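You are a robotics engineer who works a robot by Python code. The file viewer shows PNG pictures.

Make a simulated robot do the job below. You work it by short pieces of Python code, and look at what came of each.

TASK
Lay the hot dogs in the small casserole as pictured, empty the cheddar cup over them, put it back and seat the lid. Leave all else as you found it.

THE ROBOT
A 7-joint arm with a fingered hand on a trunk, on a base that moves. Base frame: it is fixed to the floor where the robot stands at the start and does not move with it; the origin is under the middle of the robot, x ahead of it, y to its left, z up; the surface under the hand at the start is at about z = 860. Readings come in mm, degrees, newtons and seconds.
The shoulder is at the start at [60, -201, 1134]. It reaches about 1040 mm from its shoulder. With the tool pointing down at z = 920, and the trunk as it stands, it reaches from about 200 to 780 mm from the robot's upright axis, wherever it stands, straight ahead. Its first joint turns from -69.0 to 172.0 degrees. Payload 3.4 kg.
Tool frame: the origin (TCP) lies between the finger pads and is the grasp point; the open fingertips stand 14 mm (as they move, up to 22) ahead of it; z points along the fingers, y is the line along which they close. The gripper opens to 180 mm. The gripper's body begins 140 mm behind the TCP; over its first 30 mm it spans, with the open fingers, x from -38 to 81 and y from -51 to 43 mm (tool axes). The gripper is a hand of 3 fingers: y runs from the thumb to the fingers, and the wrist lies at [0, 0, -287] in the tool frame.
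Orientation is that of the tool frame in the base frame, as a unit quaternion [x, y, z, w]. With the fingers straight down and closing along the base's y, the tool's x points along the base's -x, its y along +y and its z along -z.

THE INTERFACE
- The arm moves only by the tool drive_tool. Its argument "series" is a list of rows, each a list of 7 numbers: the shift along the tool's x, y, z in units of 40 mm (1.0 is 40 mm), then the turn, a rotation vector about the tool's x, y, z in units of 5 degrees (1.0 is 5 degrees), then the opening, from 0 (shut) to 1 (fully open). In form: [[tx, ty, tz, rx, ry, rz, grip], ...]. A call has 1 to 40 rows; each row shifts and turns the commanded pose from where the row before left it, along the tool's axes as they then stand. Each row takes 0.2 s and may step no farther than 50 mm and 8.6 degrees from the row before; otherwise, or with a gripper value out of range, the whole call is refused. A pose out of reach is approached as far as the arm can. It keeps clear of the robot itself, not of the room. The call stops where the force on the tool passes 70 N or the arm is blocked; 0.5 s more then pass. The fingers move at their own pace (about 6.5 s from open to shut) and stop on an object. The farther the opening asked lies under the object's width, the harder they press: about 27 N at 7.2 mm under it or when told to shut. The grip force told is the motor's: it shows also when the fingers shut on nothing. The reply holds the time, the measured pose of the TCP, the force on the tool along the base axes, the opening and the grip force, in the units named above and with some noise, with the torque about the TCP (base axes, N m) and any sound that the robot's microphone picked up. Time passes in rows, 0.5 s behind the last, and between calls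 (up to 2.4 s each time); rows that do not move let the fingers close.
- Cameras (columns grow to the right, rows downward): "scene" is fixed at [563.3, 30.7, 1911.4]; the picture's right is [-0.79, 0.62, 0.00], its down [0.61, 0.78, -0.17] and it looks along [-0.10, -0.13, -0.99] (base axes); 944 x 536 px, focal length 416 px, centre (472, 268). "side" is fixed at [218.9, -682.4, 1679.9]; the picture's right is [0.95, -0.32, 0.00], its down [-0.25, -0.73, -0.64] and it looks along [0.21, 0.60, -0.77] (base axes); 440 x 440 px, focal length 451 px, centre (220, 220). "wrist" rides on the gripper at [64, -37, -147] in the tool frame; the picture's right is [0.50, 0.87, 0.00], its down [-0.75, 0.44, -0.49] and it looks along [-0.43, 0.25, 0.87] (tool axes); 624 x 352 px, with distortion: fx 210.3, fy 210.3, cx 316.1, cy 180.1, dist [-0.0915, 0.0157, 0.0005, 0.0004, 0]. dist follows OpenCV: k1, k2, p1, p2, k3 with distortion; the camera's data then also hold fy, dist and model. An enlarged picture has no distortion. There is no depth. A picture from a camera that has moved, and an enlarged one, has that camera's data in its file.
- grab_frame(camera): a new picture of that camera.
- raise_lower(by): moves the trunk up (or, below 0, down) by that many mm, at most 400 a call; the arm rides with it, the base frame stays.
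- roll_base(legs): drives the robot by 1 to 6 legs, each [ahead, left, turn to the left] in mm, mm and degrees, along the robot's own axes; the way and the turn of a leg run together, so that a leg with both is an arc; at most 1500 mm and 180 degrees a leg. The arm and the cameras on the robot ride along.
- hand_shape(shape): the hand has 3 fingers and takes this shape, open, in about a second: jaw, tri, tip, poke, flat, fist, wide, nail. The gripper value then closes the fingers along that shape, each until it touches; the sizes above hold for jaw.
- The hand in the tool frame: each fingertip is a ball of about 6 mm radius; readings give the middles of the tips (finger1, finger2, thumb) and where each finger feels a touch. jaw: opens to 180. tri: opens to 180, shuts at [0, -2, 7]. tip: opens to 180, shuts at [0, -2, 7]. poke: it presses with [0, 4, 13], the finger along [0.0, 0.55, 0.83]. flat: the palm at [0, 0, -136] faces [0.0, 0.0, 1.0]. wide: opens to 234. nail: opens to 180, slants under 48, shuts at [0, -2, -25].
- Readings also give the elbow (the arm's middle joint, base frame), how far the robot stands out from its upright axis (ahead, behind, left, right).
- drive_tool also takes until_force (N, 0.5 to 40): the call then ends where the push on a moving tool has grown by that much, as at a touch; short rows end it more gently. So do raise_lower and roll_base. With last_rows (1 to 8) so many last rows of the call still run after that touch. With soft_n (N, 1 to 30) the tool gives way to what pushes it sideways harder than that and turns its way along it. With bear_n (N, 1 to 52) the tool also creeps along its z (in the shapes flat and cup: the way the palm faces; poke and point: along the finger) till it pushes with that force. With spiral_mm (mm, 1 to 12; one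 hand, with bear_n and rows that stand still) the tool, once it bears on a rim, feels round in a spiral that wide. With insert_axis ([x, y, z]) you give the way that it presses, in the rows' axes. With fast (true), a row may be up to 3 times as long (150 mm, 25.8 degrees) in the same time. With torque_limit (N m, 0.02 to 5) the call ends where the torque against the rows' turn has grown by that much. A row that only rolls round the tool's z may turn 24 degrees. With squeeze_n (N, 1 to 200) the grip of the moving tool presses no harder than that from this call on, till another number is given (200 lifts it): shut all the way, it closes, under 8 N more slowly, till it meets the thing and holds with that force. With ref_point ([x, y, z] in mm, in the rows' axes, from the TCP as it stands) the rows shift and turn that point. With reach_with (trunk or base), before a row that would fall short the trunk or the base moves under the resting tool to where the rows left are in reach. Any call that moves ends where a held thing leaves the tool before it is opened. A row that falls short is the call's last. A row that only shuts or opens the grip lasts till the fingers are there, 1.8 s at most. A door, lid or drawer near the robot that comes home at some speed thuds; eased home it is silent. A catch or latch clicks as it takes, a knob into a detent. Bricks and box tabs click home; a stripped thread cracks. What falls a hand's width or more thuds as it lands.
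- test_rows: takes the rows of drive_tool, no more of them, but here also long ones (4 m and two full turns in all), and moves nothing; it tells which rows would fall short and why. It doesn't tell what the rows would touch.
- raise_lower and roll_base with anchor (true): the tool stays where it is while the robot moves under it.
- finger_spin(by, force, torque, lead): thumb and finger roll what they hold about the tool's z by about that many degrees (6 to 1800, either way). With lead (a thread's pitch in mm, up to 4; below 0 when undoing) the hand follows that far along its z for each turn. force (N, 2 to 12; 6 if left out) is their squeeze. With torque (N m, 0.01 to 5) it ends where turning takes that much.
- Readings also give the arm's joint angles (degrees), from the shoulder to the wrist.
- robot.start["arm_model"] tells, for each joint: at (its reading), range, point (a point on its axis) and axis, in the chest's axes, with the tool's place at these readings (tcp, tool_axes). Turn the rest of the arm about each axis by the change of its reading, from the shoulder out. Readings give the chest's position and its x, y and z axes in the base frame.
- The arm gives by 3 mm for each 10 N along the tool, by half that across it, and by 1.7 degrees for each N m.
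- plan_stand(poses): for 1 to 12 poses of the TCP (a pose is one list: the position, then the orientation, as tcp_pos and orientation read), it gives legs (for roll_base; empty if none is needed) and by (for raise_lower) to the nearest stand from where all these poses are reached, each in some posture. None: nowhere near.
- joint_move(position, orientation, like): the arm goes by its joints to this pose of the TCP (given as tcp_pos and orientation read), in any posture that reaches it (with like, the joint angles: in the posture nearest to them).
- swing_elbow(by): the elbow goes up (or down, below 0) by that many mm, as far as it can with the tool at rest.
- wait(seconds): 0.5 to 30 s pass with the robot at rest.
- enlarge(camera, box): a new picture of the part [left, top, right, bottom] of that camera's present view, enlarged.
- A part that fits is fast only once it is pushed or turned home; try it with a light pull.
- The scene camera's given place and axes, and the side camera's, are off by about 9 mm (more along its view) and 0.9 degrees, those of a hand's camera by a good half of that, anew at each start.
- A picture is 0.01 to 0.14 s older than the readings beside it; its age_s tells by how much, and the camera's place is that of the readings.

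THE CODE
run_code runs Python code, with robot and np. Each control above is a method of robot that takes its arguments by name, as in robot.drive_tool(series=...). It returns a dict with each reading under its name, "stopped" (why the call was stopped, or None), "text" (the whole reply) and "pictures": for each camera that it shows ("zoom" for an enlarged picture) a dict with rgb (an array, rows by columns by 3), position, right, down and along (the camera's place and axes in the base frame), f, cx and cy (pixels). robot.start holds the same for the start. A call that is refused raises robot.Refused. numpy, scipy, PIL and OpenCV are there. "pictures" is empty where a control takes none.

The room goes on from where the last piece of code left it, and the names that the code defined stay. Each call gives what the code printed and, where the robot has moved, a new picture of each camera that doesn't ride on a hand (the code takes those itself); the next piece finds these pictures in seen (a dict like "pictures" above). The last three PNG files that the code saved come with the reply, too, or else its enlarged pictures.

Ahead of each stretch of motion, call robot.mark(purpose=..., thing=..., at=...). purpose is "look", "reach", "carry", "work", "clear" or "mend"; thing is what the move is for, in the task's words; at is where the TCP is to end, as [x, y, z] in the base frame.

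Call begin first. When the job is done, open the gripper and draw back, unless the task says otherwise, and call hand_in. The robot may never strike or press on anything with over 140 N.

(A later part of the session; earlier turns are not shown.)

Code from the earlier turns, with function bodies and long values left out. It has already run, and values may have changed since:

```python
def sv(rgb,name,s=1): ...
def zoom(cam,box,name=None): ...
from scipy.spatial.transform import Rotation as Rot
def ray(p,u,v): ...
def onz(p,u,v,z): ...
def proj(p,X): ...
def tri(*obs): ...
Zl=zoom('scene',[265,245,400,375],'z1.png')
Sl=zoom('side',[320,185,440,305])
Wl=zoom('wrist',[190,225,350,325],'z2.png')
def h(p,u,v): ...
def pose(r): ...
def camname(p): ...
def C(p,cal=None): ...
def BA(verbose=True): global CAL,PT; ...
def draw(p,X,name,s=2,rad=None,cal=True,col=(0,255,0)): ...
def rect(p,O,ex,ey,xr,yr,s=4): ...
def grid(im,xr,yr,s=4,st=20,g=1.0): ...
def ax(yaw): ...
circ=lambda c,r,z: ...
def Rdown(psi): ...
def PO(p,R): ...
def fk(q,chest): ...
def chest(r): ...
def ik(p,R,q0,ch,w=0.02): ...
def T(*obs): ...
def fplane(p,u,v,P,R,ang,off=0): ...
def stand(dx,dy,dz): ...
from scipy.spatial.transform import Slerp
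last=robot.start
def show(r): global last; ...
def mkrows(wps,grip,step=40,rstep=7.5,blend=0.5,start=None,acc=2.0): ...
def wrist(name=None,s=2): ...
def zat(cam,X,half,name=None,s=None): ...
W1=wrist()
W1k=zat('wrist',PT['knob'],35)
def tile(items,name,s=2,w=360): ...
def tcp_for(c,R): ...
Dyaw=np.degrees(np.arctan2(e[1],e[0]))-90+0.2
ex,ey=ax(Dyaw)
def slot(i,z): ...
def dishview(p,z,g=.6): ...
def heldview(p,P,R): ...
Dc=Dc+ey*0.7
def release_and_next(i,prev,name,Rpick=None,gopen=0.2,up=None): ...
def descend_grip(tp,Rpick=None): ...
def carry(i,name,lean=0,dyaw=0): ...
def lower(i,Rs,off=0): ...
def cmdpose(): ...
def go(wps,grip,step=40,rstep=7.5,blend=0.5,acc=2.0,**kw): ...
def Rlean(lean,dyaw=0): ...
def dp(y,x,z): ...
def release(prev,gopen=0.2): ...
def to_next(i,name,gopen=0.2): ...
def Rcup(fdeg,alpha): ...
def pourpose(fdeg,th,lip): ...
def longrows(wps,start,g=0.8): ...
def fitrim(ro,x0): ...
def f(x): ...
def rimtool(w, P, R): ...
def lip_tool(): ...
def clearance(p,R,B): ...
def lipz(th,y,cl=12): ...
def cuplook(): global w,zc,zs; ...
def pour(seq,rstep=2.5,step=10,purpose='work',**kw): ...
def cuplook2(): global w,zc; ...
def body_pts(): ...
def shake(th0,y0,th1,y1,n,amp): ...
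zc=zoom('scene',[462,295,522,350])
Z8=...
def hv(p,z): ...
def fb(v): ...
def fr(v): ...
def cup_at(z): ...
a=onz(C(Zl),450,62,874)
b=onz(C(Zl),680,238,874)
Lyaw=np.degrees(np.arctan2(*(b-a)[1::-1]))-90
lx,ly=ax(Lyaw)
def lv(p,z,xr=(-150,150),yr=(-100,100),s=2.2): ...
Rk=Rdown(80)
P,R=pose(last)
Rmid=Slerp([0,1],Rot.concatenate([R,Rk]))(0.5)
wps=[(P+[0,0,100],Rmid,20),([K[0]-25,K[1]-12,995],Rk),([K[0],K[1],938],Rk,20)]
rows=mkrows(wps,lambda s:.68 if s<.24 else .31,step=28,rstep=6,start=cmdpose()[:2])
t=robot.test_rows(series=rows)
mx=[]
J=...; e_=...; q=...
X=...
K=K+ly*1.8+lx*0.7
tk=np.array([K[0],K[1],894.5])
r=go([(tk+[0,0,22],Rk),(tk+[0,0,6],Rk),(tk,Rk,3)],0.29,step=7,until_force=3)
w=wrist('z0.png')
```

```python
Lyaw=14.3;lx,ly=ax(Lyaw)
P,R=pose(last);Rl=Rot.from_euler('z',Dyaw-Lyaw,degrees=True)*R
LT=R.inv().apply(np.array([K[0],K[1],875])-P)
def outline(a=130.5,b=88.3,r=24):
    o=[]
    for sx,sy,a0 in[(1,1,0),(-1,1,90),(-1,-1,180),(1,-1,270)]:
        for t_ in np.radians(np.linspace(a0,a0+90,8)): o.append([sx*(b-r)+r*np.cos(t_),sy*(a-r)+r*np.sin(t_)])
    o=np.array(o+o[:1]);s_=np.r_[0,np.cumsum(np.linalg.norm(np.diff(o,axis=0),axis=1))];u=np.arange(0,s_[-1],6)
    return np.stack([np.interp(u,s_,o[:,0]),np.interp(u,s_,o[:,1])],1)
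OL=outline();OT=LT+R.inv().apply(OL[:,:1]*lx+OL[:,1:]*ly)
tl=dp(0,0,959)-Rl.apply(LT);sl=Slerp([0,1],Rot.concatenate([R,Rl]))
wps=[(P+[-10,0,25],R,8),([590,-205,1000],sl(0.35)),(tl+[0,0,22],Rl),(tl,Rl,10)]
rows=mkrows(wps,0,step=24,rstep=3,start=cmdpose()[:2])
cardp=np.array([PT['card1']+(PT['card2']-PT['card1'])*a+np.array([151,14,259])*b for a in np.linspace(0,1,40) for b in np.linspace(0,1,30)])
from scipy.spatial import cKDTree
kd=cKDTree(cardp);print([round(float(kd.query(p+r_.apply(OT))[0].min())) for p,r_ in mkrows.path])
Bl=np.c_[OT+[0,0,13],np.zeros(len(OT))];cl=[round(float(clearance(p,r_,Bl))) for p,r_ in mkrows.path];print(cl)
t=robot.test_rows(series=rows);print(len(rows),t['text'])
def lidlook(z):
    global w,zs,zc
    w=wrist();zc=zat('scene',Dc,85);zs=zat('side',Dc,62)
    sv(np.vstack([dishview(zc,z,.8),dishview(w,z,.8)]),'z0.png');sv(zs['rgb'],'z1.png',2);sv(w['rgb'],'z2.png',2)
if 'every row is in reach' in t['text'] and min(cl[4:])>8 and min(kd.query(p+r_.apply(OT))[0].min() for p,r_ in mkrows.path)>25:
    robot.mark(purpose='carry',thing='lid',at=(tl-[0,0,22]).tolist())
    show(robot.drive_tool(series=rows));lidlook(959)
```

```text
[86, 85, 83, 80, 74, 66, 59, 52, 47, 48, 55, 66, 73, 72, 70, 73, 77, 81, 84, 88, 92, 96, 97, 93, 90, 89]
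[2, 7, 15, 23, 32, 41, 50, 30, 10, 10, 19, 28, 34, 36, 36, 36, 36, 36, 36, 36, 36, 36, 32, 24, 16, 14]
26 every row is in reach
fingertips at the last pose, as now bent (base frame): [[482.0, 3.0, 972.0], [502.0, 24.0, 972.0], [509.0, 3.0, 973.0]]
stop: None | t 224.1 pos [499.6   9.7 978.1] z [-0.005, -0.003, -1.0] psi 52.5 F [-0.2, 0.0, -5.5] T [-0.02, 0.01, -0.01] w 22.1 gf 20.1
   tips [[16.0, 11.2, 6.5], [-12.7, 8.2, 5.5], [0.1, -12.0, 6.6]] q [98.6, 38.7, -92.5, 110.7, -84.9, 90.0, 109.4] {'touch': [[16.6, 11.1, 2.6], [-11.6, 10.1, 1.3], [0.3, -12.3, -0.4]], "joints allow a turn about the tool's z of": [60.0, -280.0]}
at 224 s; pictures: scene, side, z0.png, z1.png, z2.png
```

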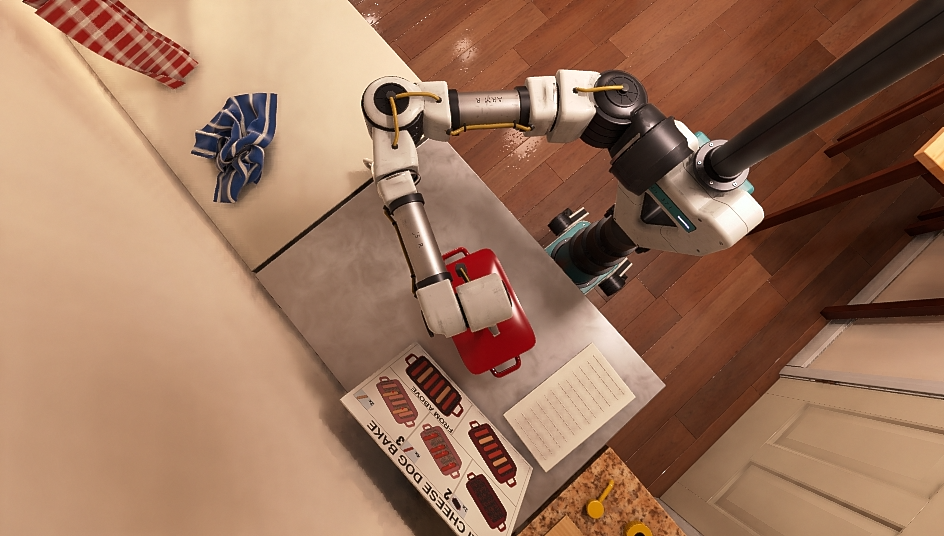

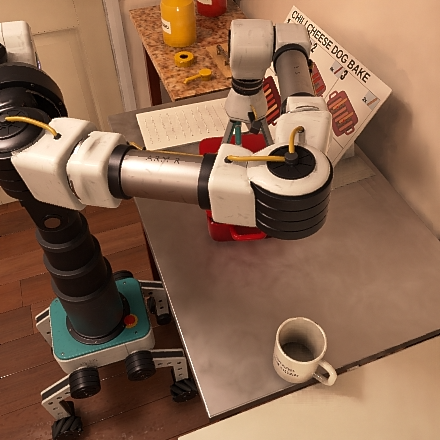

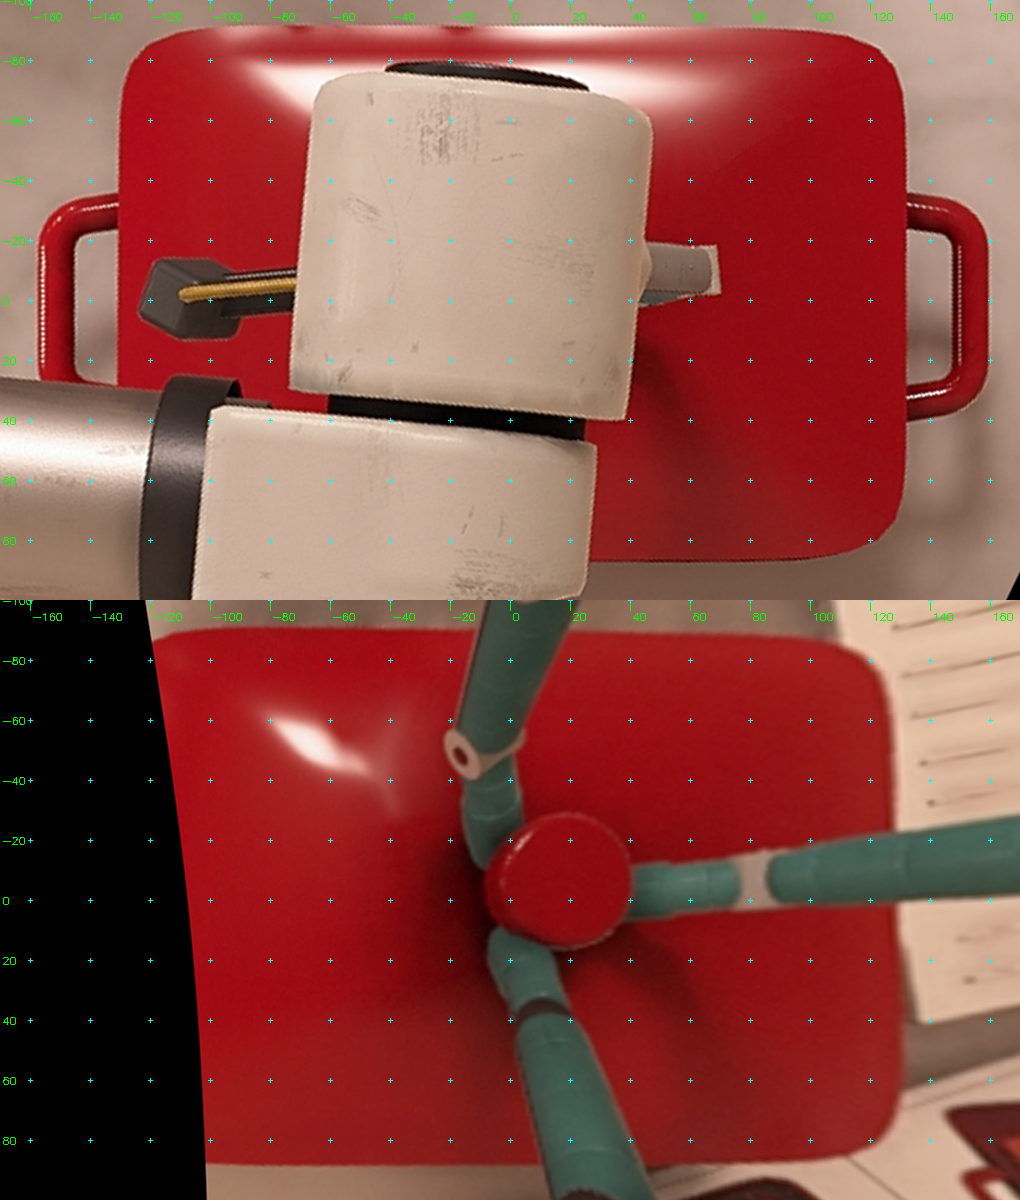

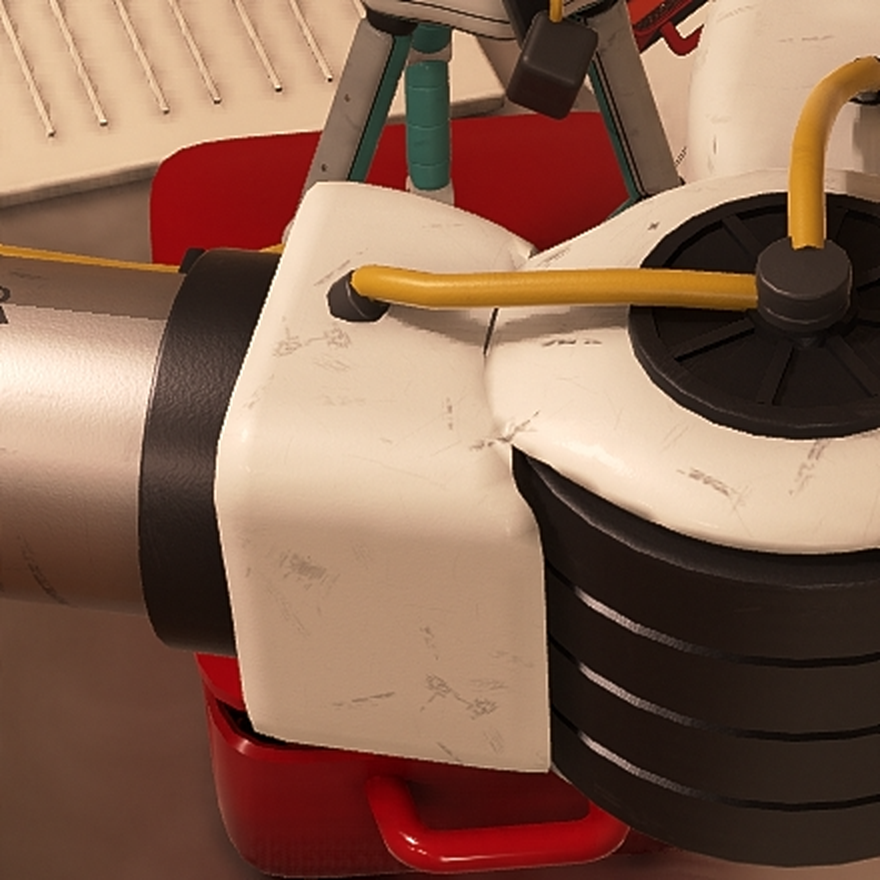

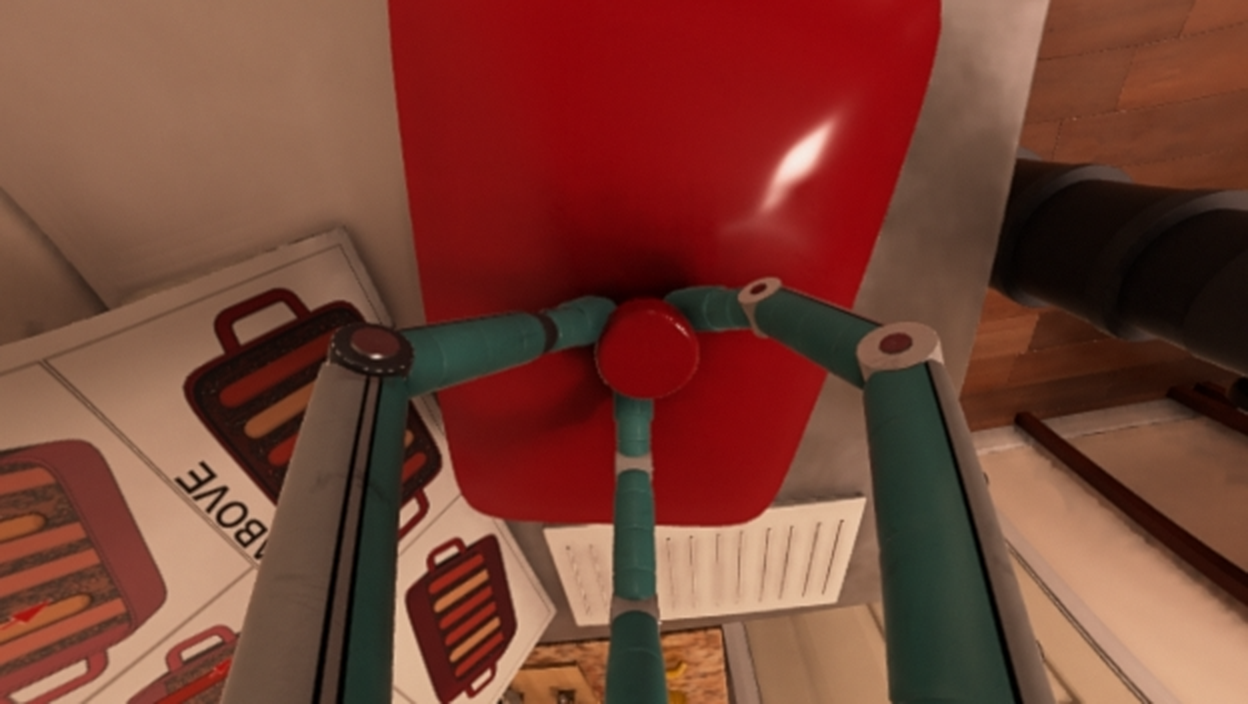

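```python
def edges(p,z):
    O=Dc.copy();O[2]=z;im=rect(p,O,ey,ex,(-150,150),(-105,105),s=5).astype(float)
    red=(im[...,0]-im[...,1])/(im[...,0]+im[...,1]+1)>0.42
    out={}
    for x in (-55,-48,48,55):
        i=np.where(red[int((x+105)*5)])[0];out[f'x{x}']=(round(i[0]/5-150,1),round(i[-1]/5-150,1))
    for y in (-90,-40,40,65,90):
        i=np.where(red[:,int((y+150)*5)])[0];out[f'y{y}']=(round(i[0]/5-105,1),round(i[-1]/5-105,1))
    return {k:tuple(map(float,v)) for k,v in out.items()}
print(edges(Z8,931));print(edges(zc,958))
sv(np.vstack([dishview(Z8,931,.8),dishview(zs,958,.8)]),'z0.png')
```

```text
{'x-55': (-130.0, 129.4), 'x-48': (-128.0, 129.6), 'x48': (-127.8, 129.8), 'x55': (-129.8, 129.6), 'y-90': (-87.6, 87.8), 'y-40': (-88.0, 88.0), 'y40': (-88.0, 87.8), 'y65': (-88.0, 88.0), 'y90': (-87.6, 87.6)}
{'x-55': (-130.6, 131.6), 'x-48': (-130.6, 131.8), 'x48': (28.0, 131.8), 'x55': (28.8, 131.6), 'y-90': (-86.4, 32.4), 'y-40': (-87.8, 39.0), 'y40': (-85.4, 87.2), 'y65': (-87.6, 87.2), 'y90': (-90.4, 86.8)}
at 224 s; pictures: z0.png
```

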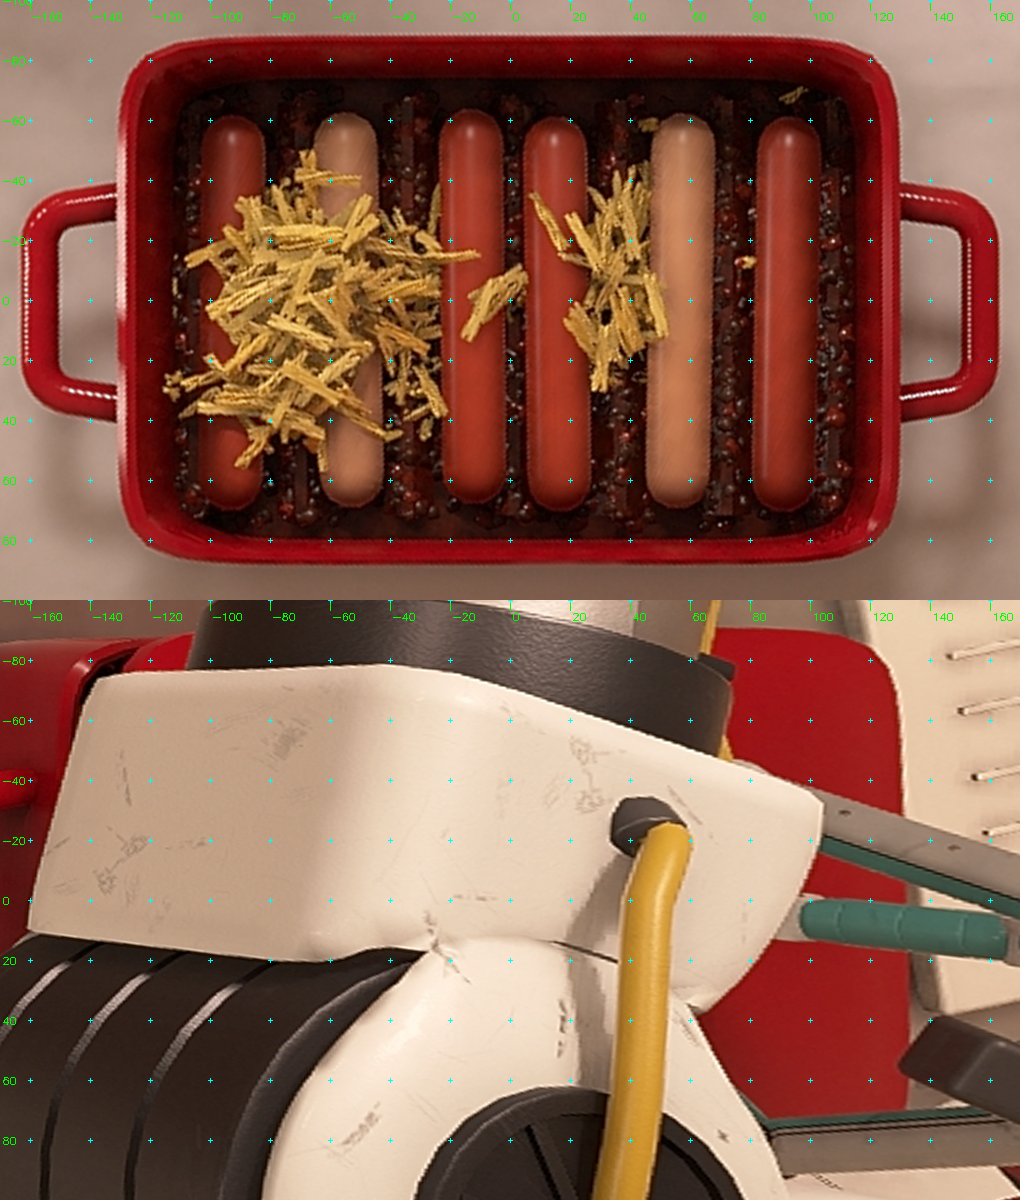

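```python
Pc,Rc,_=cmdpose();t2=Pc+ex*1.9-ey*0.9
robot.mark(purpose='carry',thing='lid',at=[t2[0],t2[1],955])
r=go([([t2[0],t2[1],969],Rc),([t2[0],t2[1],948],Rc,2.5)],0,step=3,until_force=10)
lidlook(937);print(edges(zc,936))
```

```text
stop: stopped in row 13: the force on the tool changed by as much as was asked; the commanded pose now lies on the row's line, as far along as the tool got | t 227.2 pos [500.1   8.  956.6] z [-0.01, -0.003, -1.0] psi 52.3 F [0.6, -0.4, -2.9] T [0.05, 0.04, 0.0] w 22.6 gf 20.3
   tips [[16.2, 10.0, 6.5], [-11.4, 8.3, 5.9], [0.1, -12.0, 6.6]] q [96.5, 39.0, -93.4, 110.5, -87.1, 88.6, 109.0] {'touch': [[16.1, 10.2, 2.9], [-12.7, 8.2, 3.1], [-0.5, -12.7, -0.7]], "joints allow a turn about the tool's z of": [60.0, -280.0], 'stopped in row 13': "the force on the tool changed by as much as was asked; the commanded pose now lies on the row's line, as far along as the tool got"}
{'x-55': (-132.4, 129.8), 'x-48': (-132.6, 130.2), 'x48': (2.6, 130.8), 'x55': (26.0, 130.8), 'y-90': (-86.4, 36.2), 'y-40': (-84.8, 43.2), 'y40': (-63.0, 87.8), 'y65': (-65.8, 87.6), 'y90': (-89.6, 87.4)}
at 227 s; pictures: scene, side, z0.png, z1.png, z2.png
```

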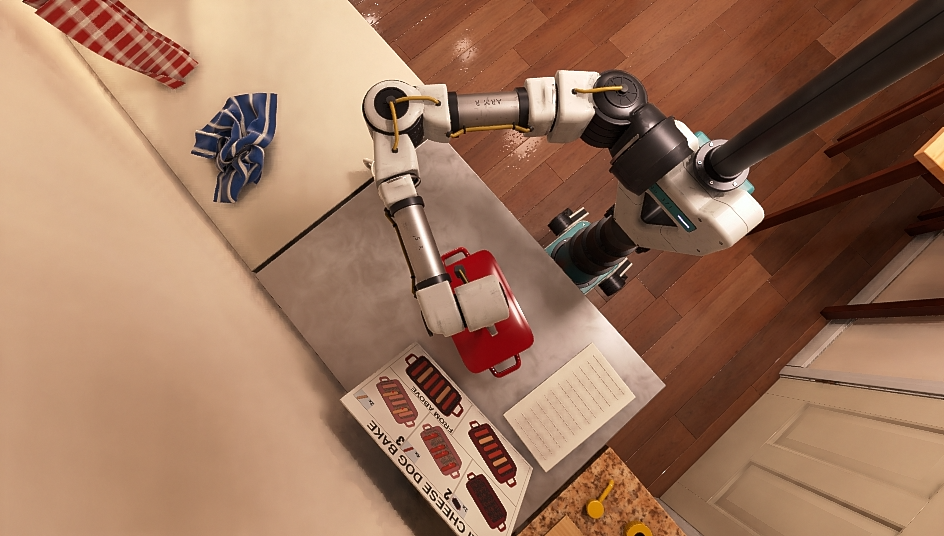

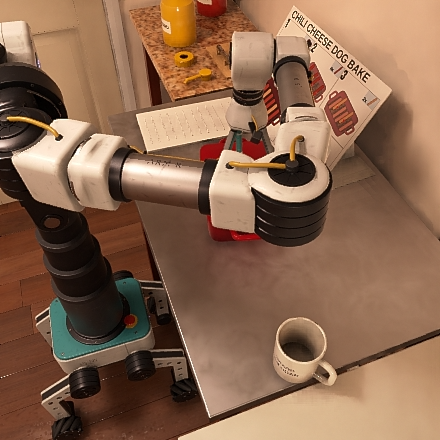

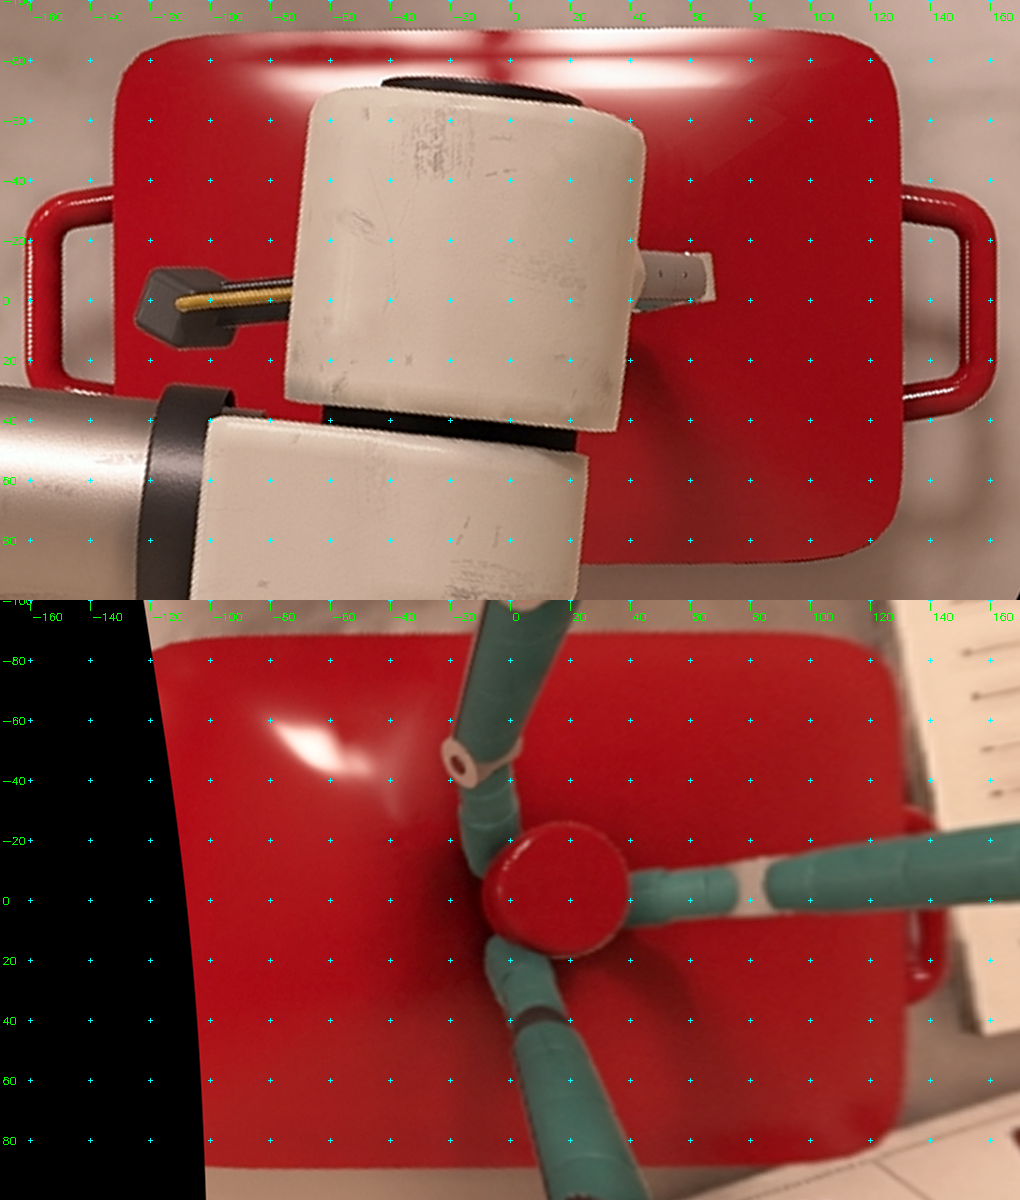

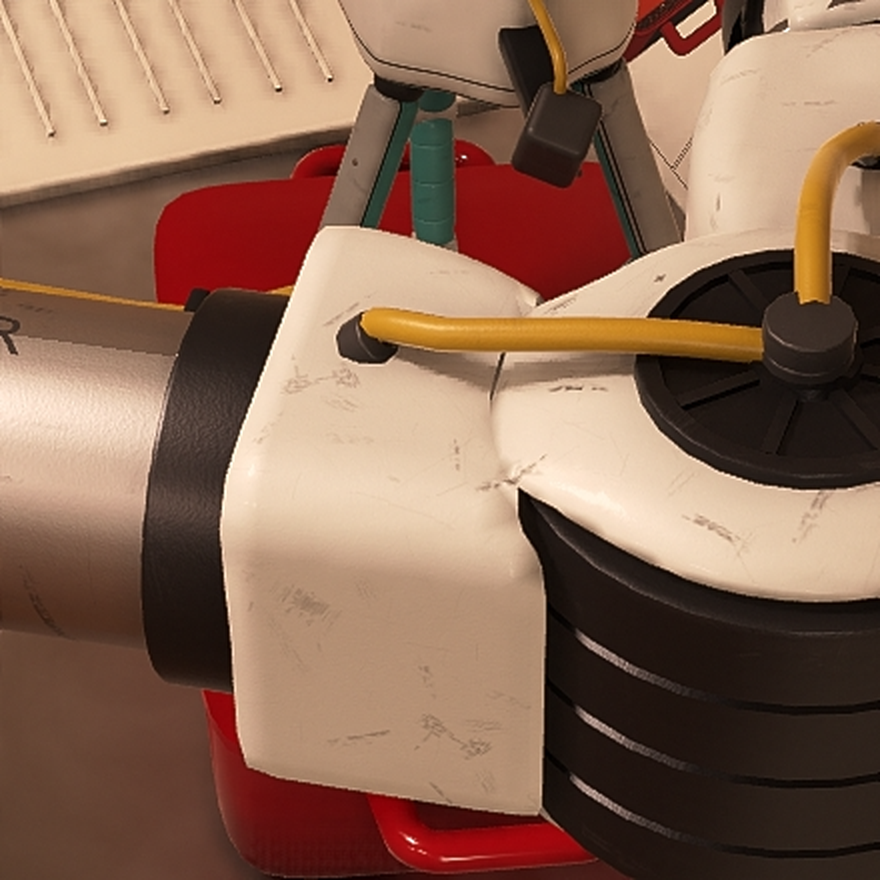

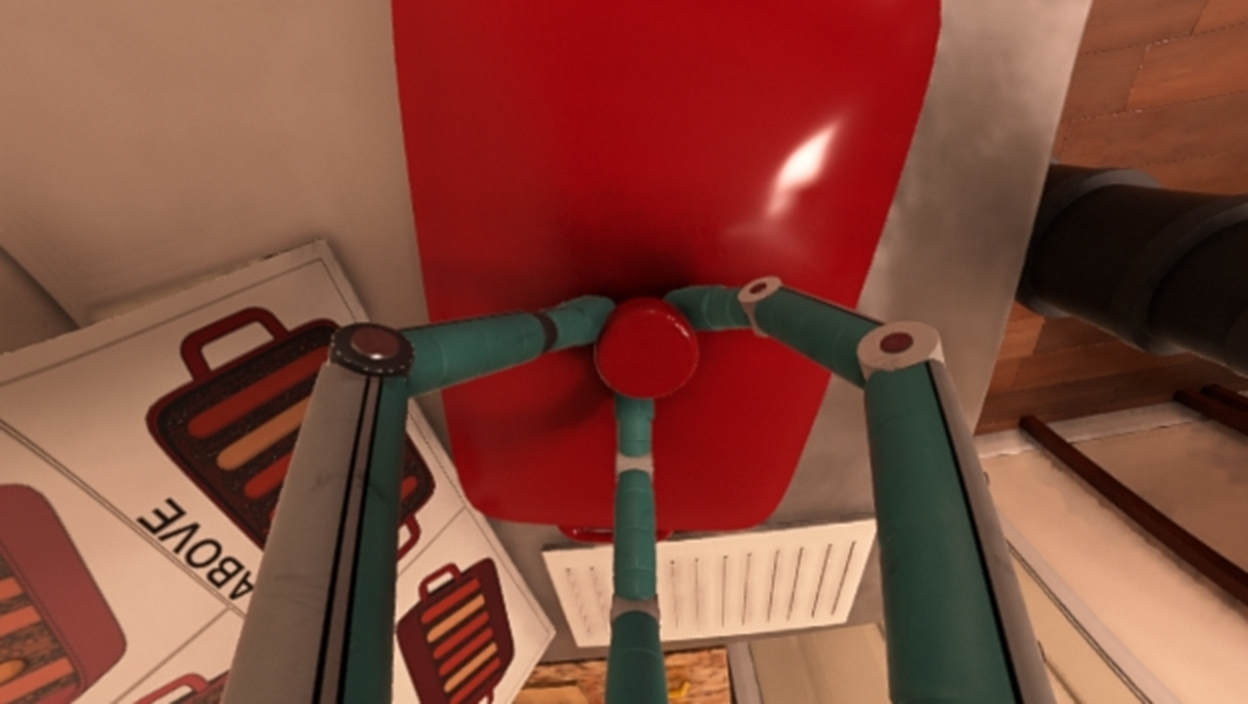

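```python
P,R=pose(last)
robot.mark(purpose='work',thing='lid',at=(P-[0,0,2]).tolist())
r=show(robot.drive_tool(series=[[0,0,0,0,0,0,0]]*6,bear_n=12));print(r['text'][:300])
lidlook(936);print(edges(zc,936))
```

```text
stop: None | t 228.6 pos [500.1   8.4 956.4] z [-0.009, 0.0, -1.0] psi 52.5 F [0.1, -0.5, 6.6] T [-0.04, 0.07, 0.0] w 22.7 gf 19.7
   tips [[16.2, 10.0, 6.5], [-11.4, 8.3, 5.9], [0.1, -12.0, 6.6]] q [96.4, 38.9, -93.4, 110.4, -87.2, 88.5, 108.9] {'mean force': [-0.07, -1.09, 4.32], 'touch': [[15.2, 10.0, 3.9], [-10.7, 7.5, 3.1], [-0.5, -12.2, 0.6]], "joints allow a turn about the tool's z of": [60.0, -280.0]}
clock: 228.6
tcp_pos: [500.1, 8.4, 956.4]
orientation: [-0.442, 0.897, 0.002, -0.004]
contact_force: [0.1, -0.5, 6.6]
mean force: [-0.07, -1.09, 4.32]
wrist_torque: [-0.04, 0.07, 0.0]
width: 22.7
gripper_force: 19.7
shape: jaw
fingertips: [[16.2, 10.0, 6.5], [-11.4, 8.3, 5.9], [0.1, -12.0, 6.6]]
tou
{'x-55': (-132.0, 130.2), 'x-48': (-132.0, 130.4), 'x48': (6.0, 131.2), 'x55': (26.2, 131.2), 'y-90': (-86.4, 35.8), 'y-40': (-84.8, 42.8), 'y40': (-63.0, 87.8), 'y65': (-66.0, 87.8), 'y90': (-89.2, 87.4)}
at 229 s; pictures: scene, side, z0.png, z1.png, z2.png
```

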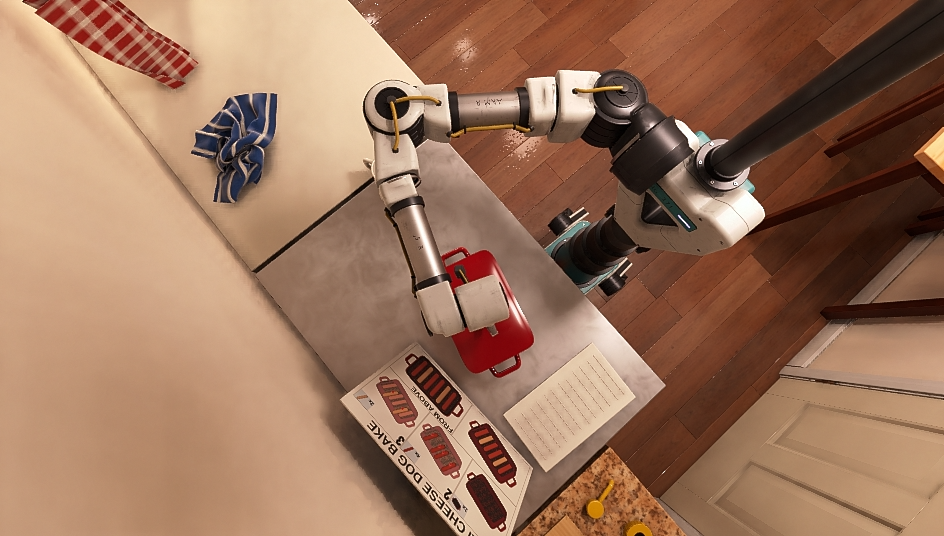

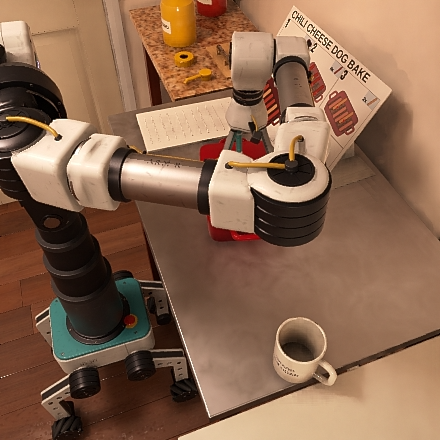

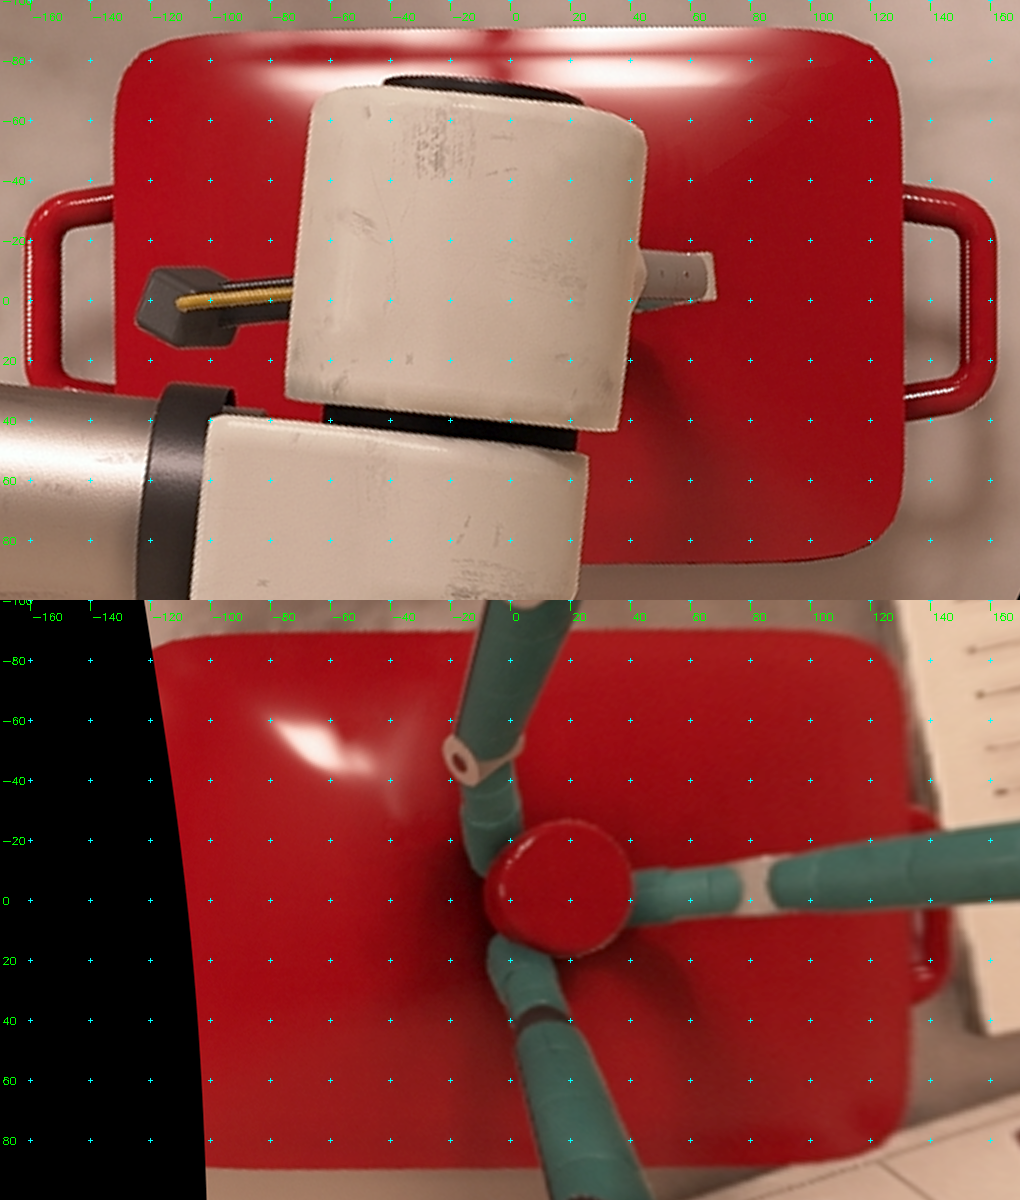

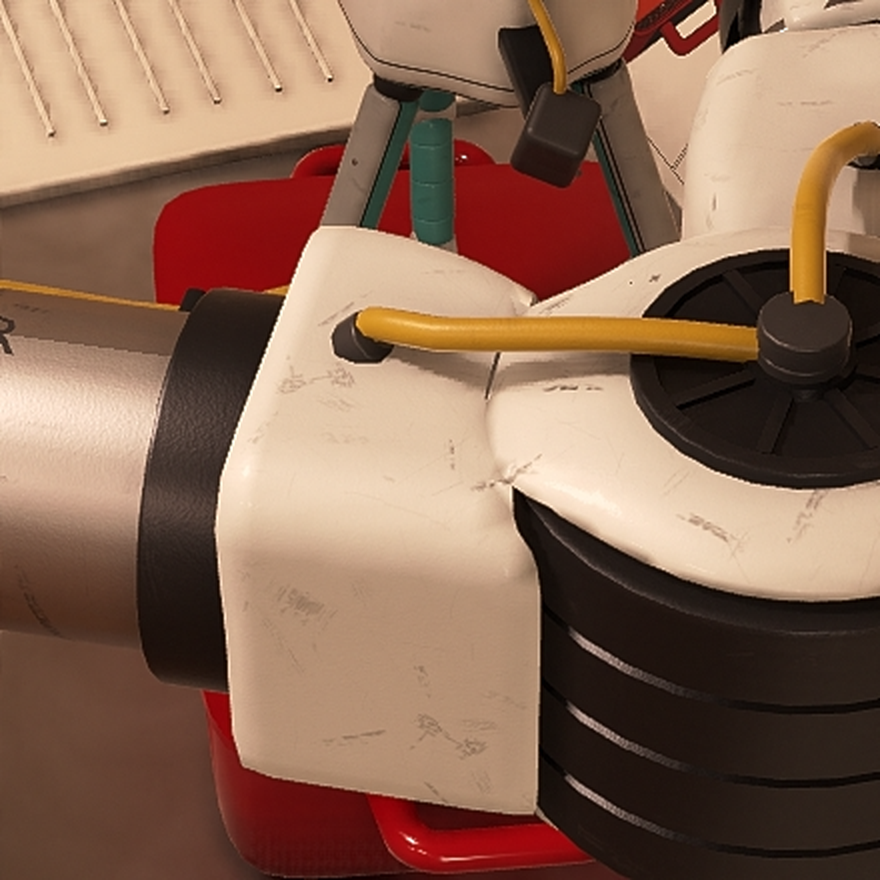

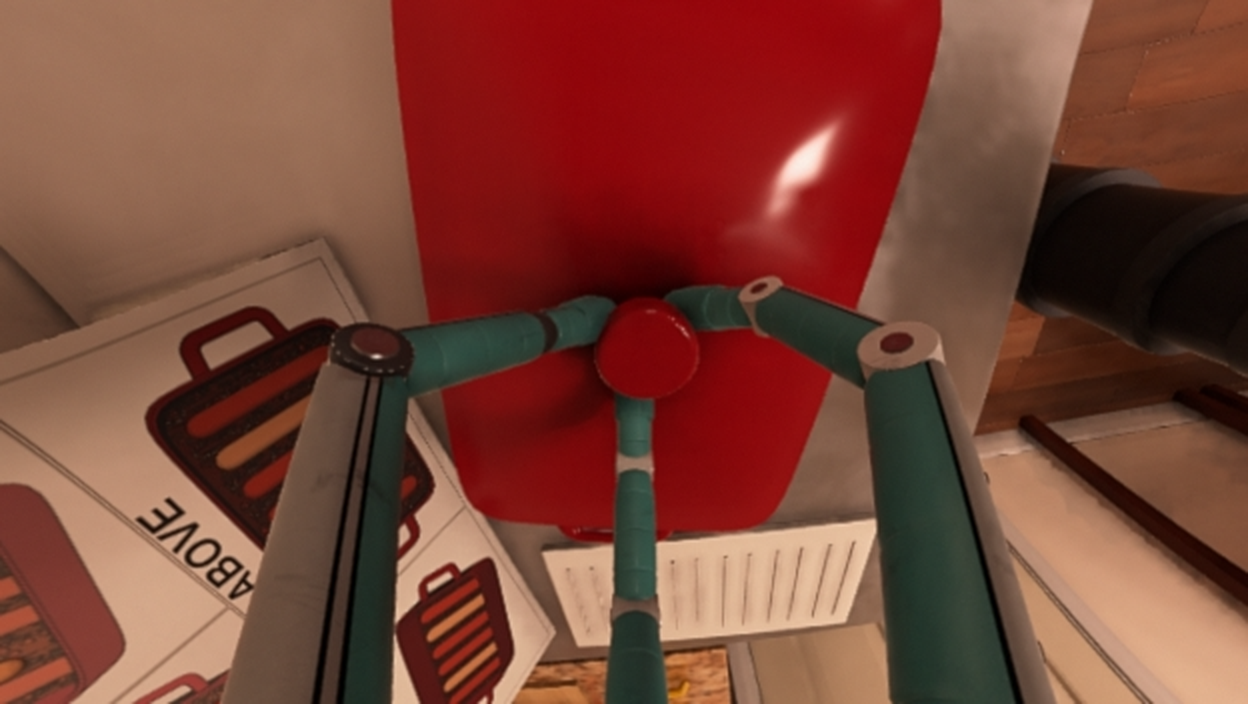

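```python
P,R=pose(last)
robot.mark(purpose='clear',thing='lid',at=[350,260,1050])
r=show(robot.drive_tool(series=[[0,0,0,0,0,0,0.33]]))
if np.linalg.norm(np.array(r['fingertips'])[:,:2],axis=1).min()>28:
    go([(P+[0,0,65],R,16),([350,260,1050],R)],0.8,step=28)
    zc=zat('scene',Dc,85);zs=zat('side',Dc,60,'z1.png')
    sv(np.vstack([dishview(zc,936,.8),dishview(zs,936,.7)]),'z0.png');print(edges(zc,936))
    sv(zoom('scene',[250,110,680,536])['rgb'],'z2.png',1.5)
```

```text
stop: None | t 232.1 pos [500.9   7.1 957.4] z [-0.008, -0.002, -1.0] psi 52.5 F [-1.5, 0.2, 2.7] T [0.01, -0.04, -0.01] w 57.0 gf 0.0
   tips [[30.8, 18.5, 7.0], [-29.0, 17.2, 7.2], [-0.2, -34.0, 6.5]] q [96.5, 39.1, -93.3, 110.6, -87.2, 88.6, 108.9] {'mean force': [-0.09, 0.09, 1.06], 'touch': [None, [-29.6, 15.5, 14.3], [-1.3, -36.3, 14.0]], "joints allow a turn about the tool's z of": [60.0, -280.0]}
stop: None | t 236.7 pos [ 349.8  261.  1050. ] z [-0.006, -0.001, -1.0] psi 52.5 F [-0.2, 0.1, -0.2] T [0.0, 0.0, 0.01] w 145.3 gf 0.0
   tips [[67.8, 38.8, 7.3], [-68.1, 38.8, 7.9], [0.4, -78.2, 7.9]] q [106.8, -1.8, -86.9, 102.4, -75.1, 89.5, 142.1] {"joints allow a turn about the tool's z of": [90.0, -310.0]}
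{'x-55': (-100.8, 130.2), 'x-48': (-102.2, 130.4), 'x48': (-128.6, 131.2), 'x55': (-131.0, 131.2), 'y-90': (20.4, 88.0), 'y-40': (2.2, 88.0), 'y40': (-75.6, 87.8), 'y65': (-33.6, 87.8), 'y90': (-54.2, 87.4)}
at 237 s; pictures: scene, side, z1.png, z0.png, z2.png
```

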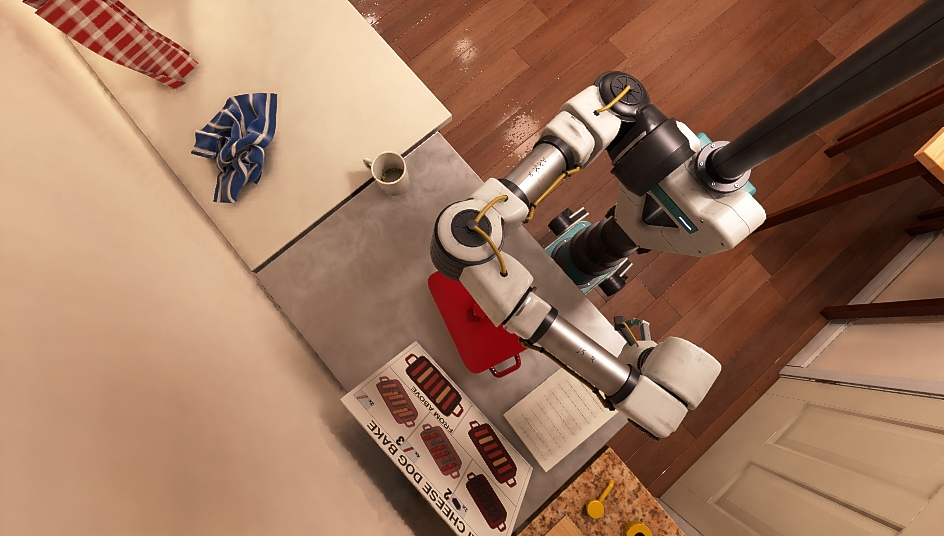

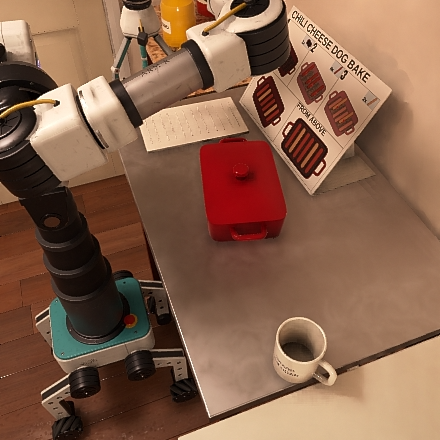

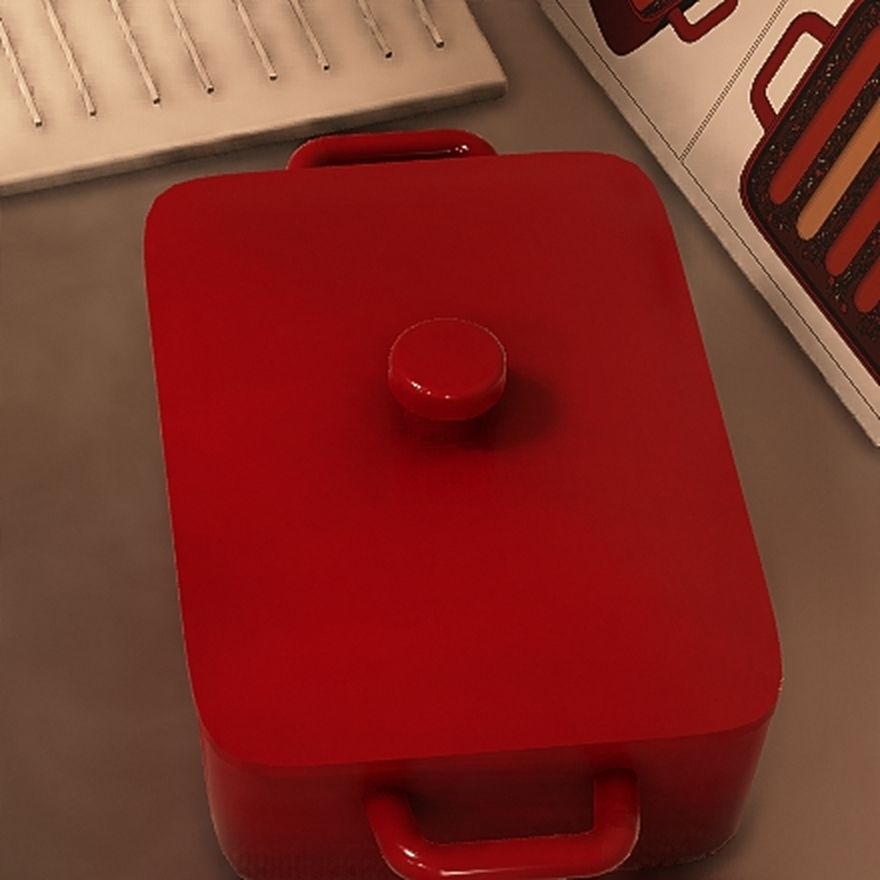

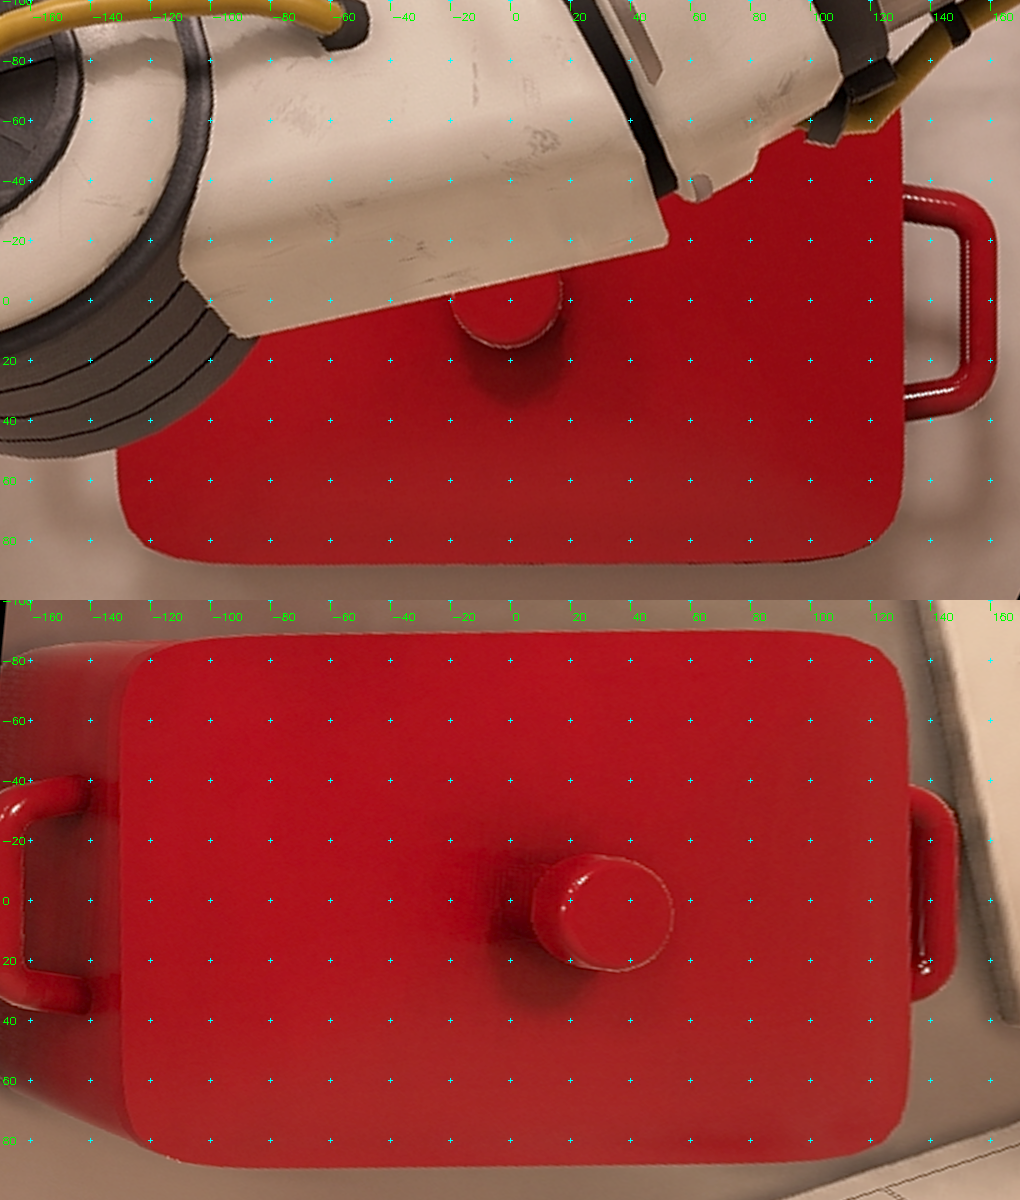

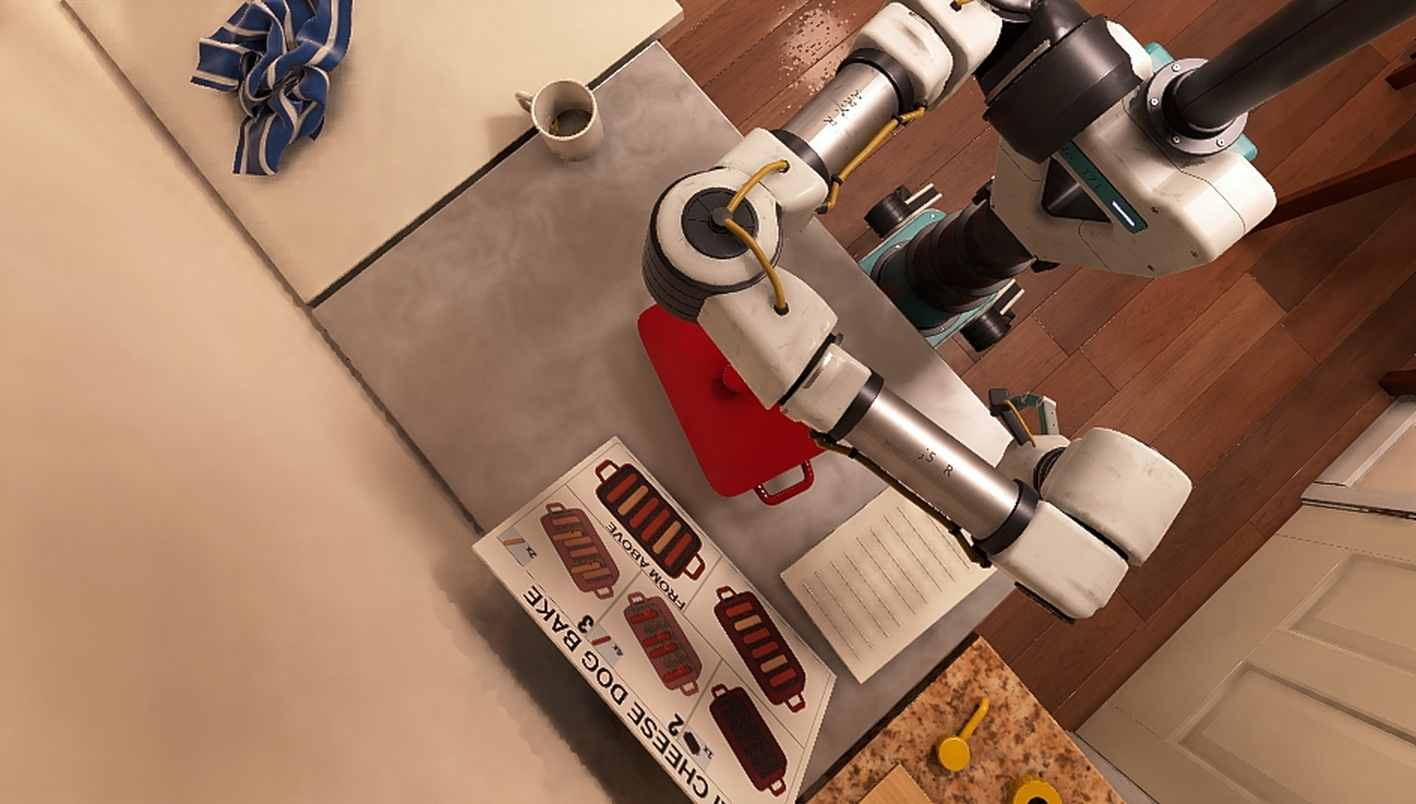

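Request:
hand_in()

```text
Handed in.
```

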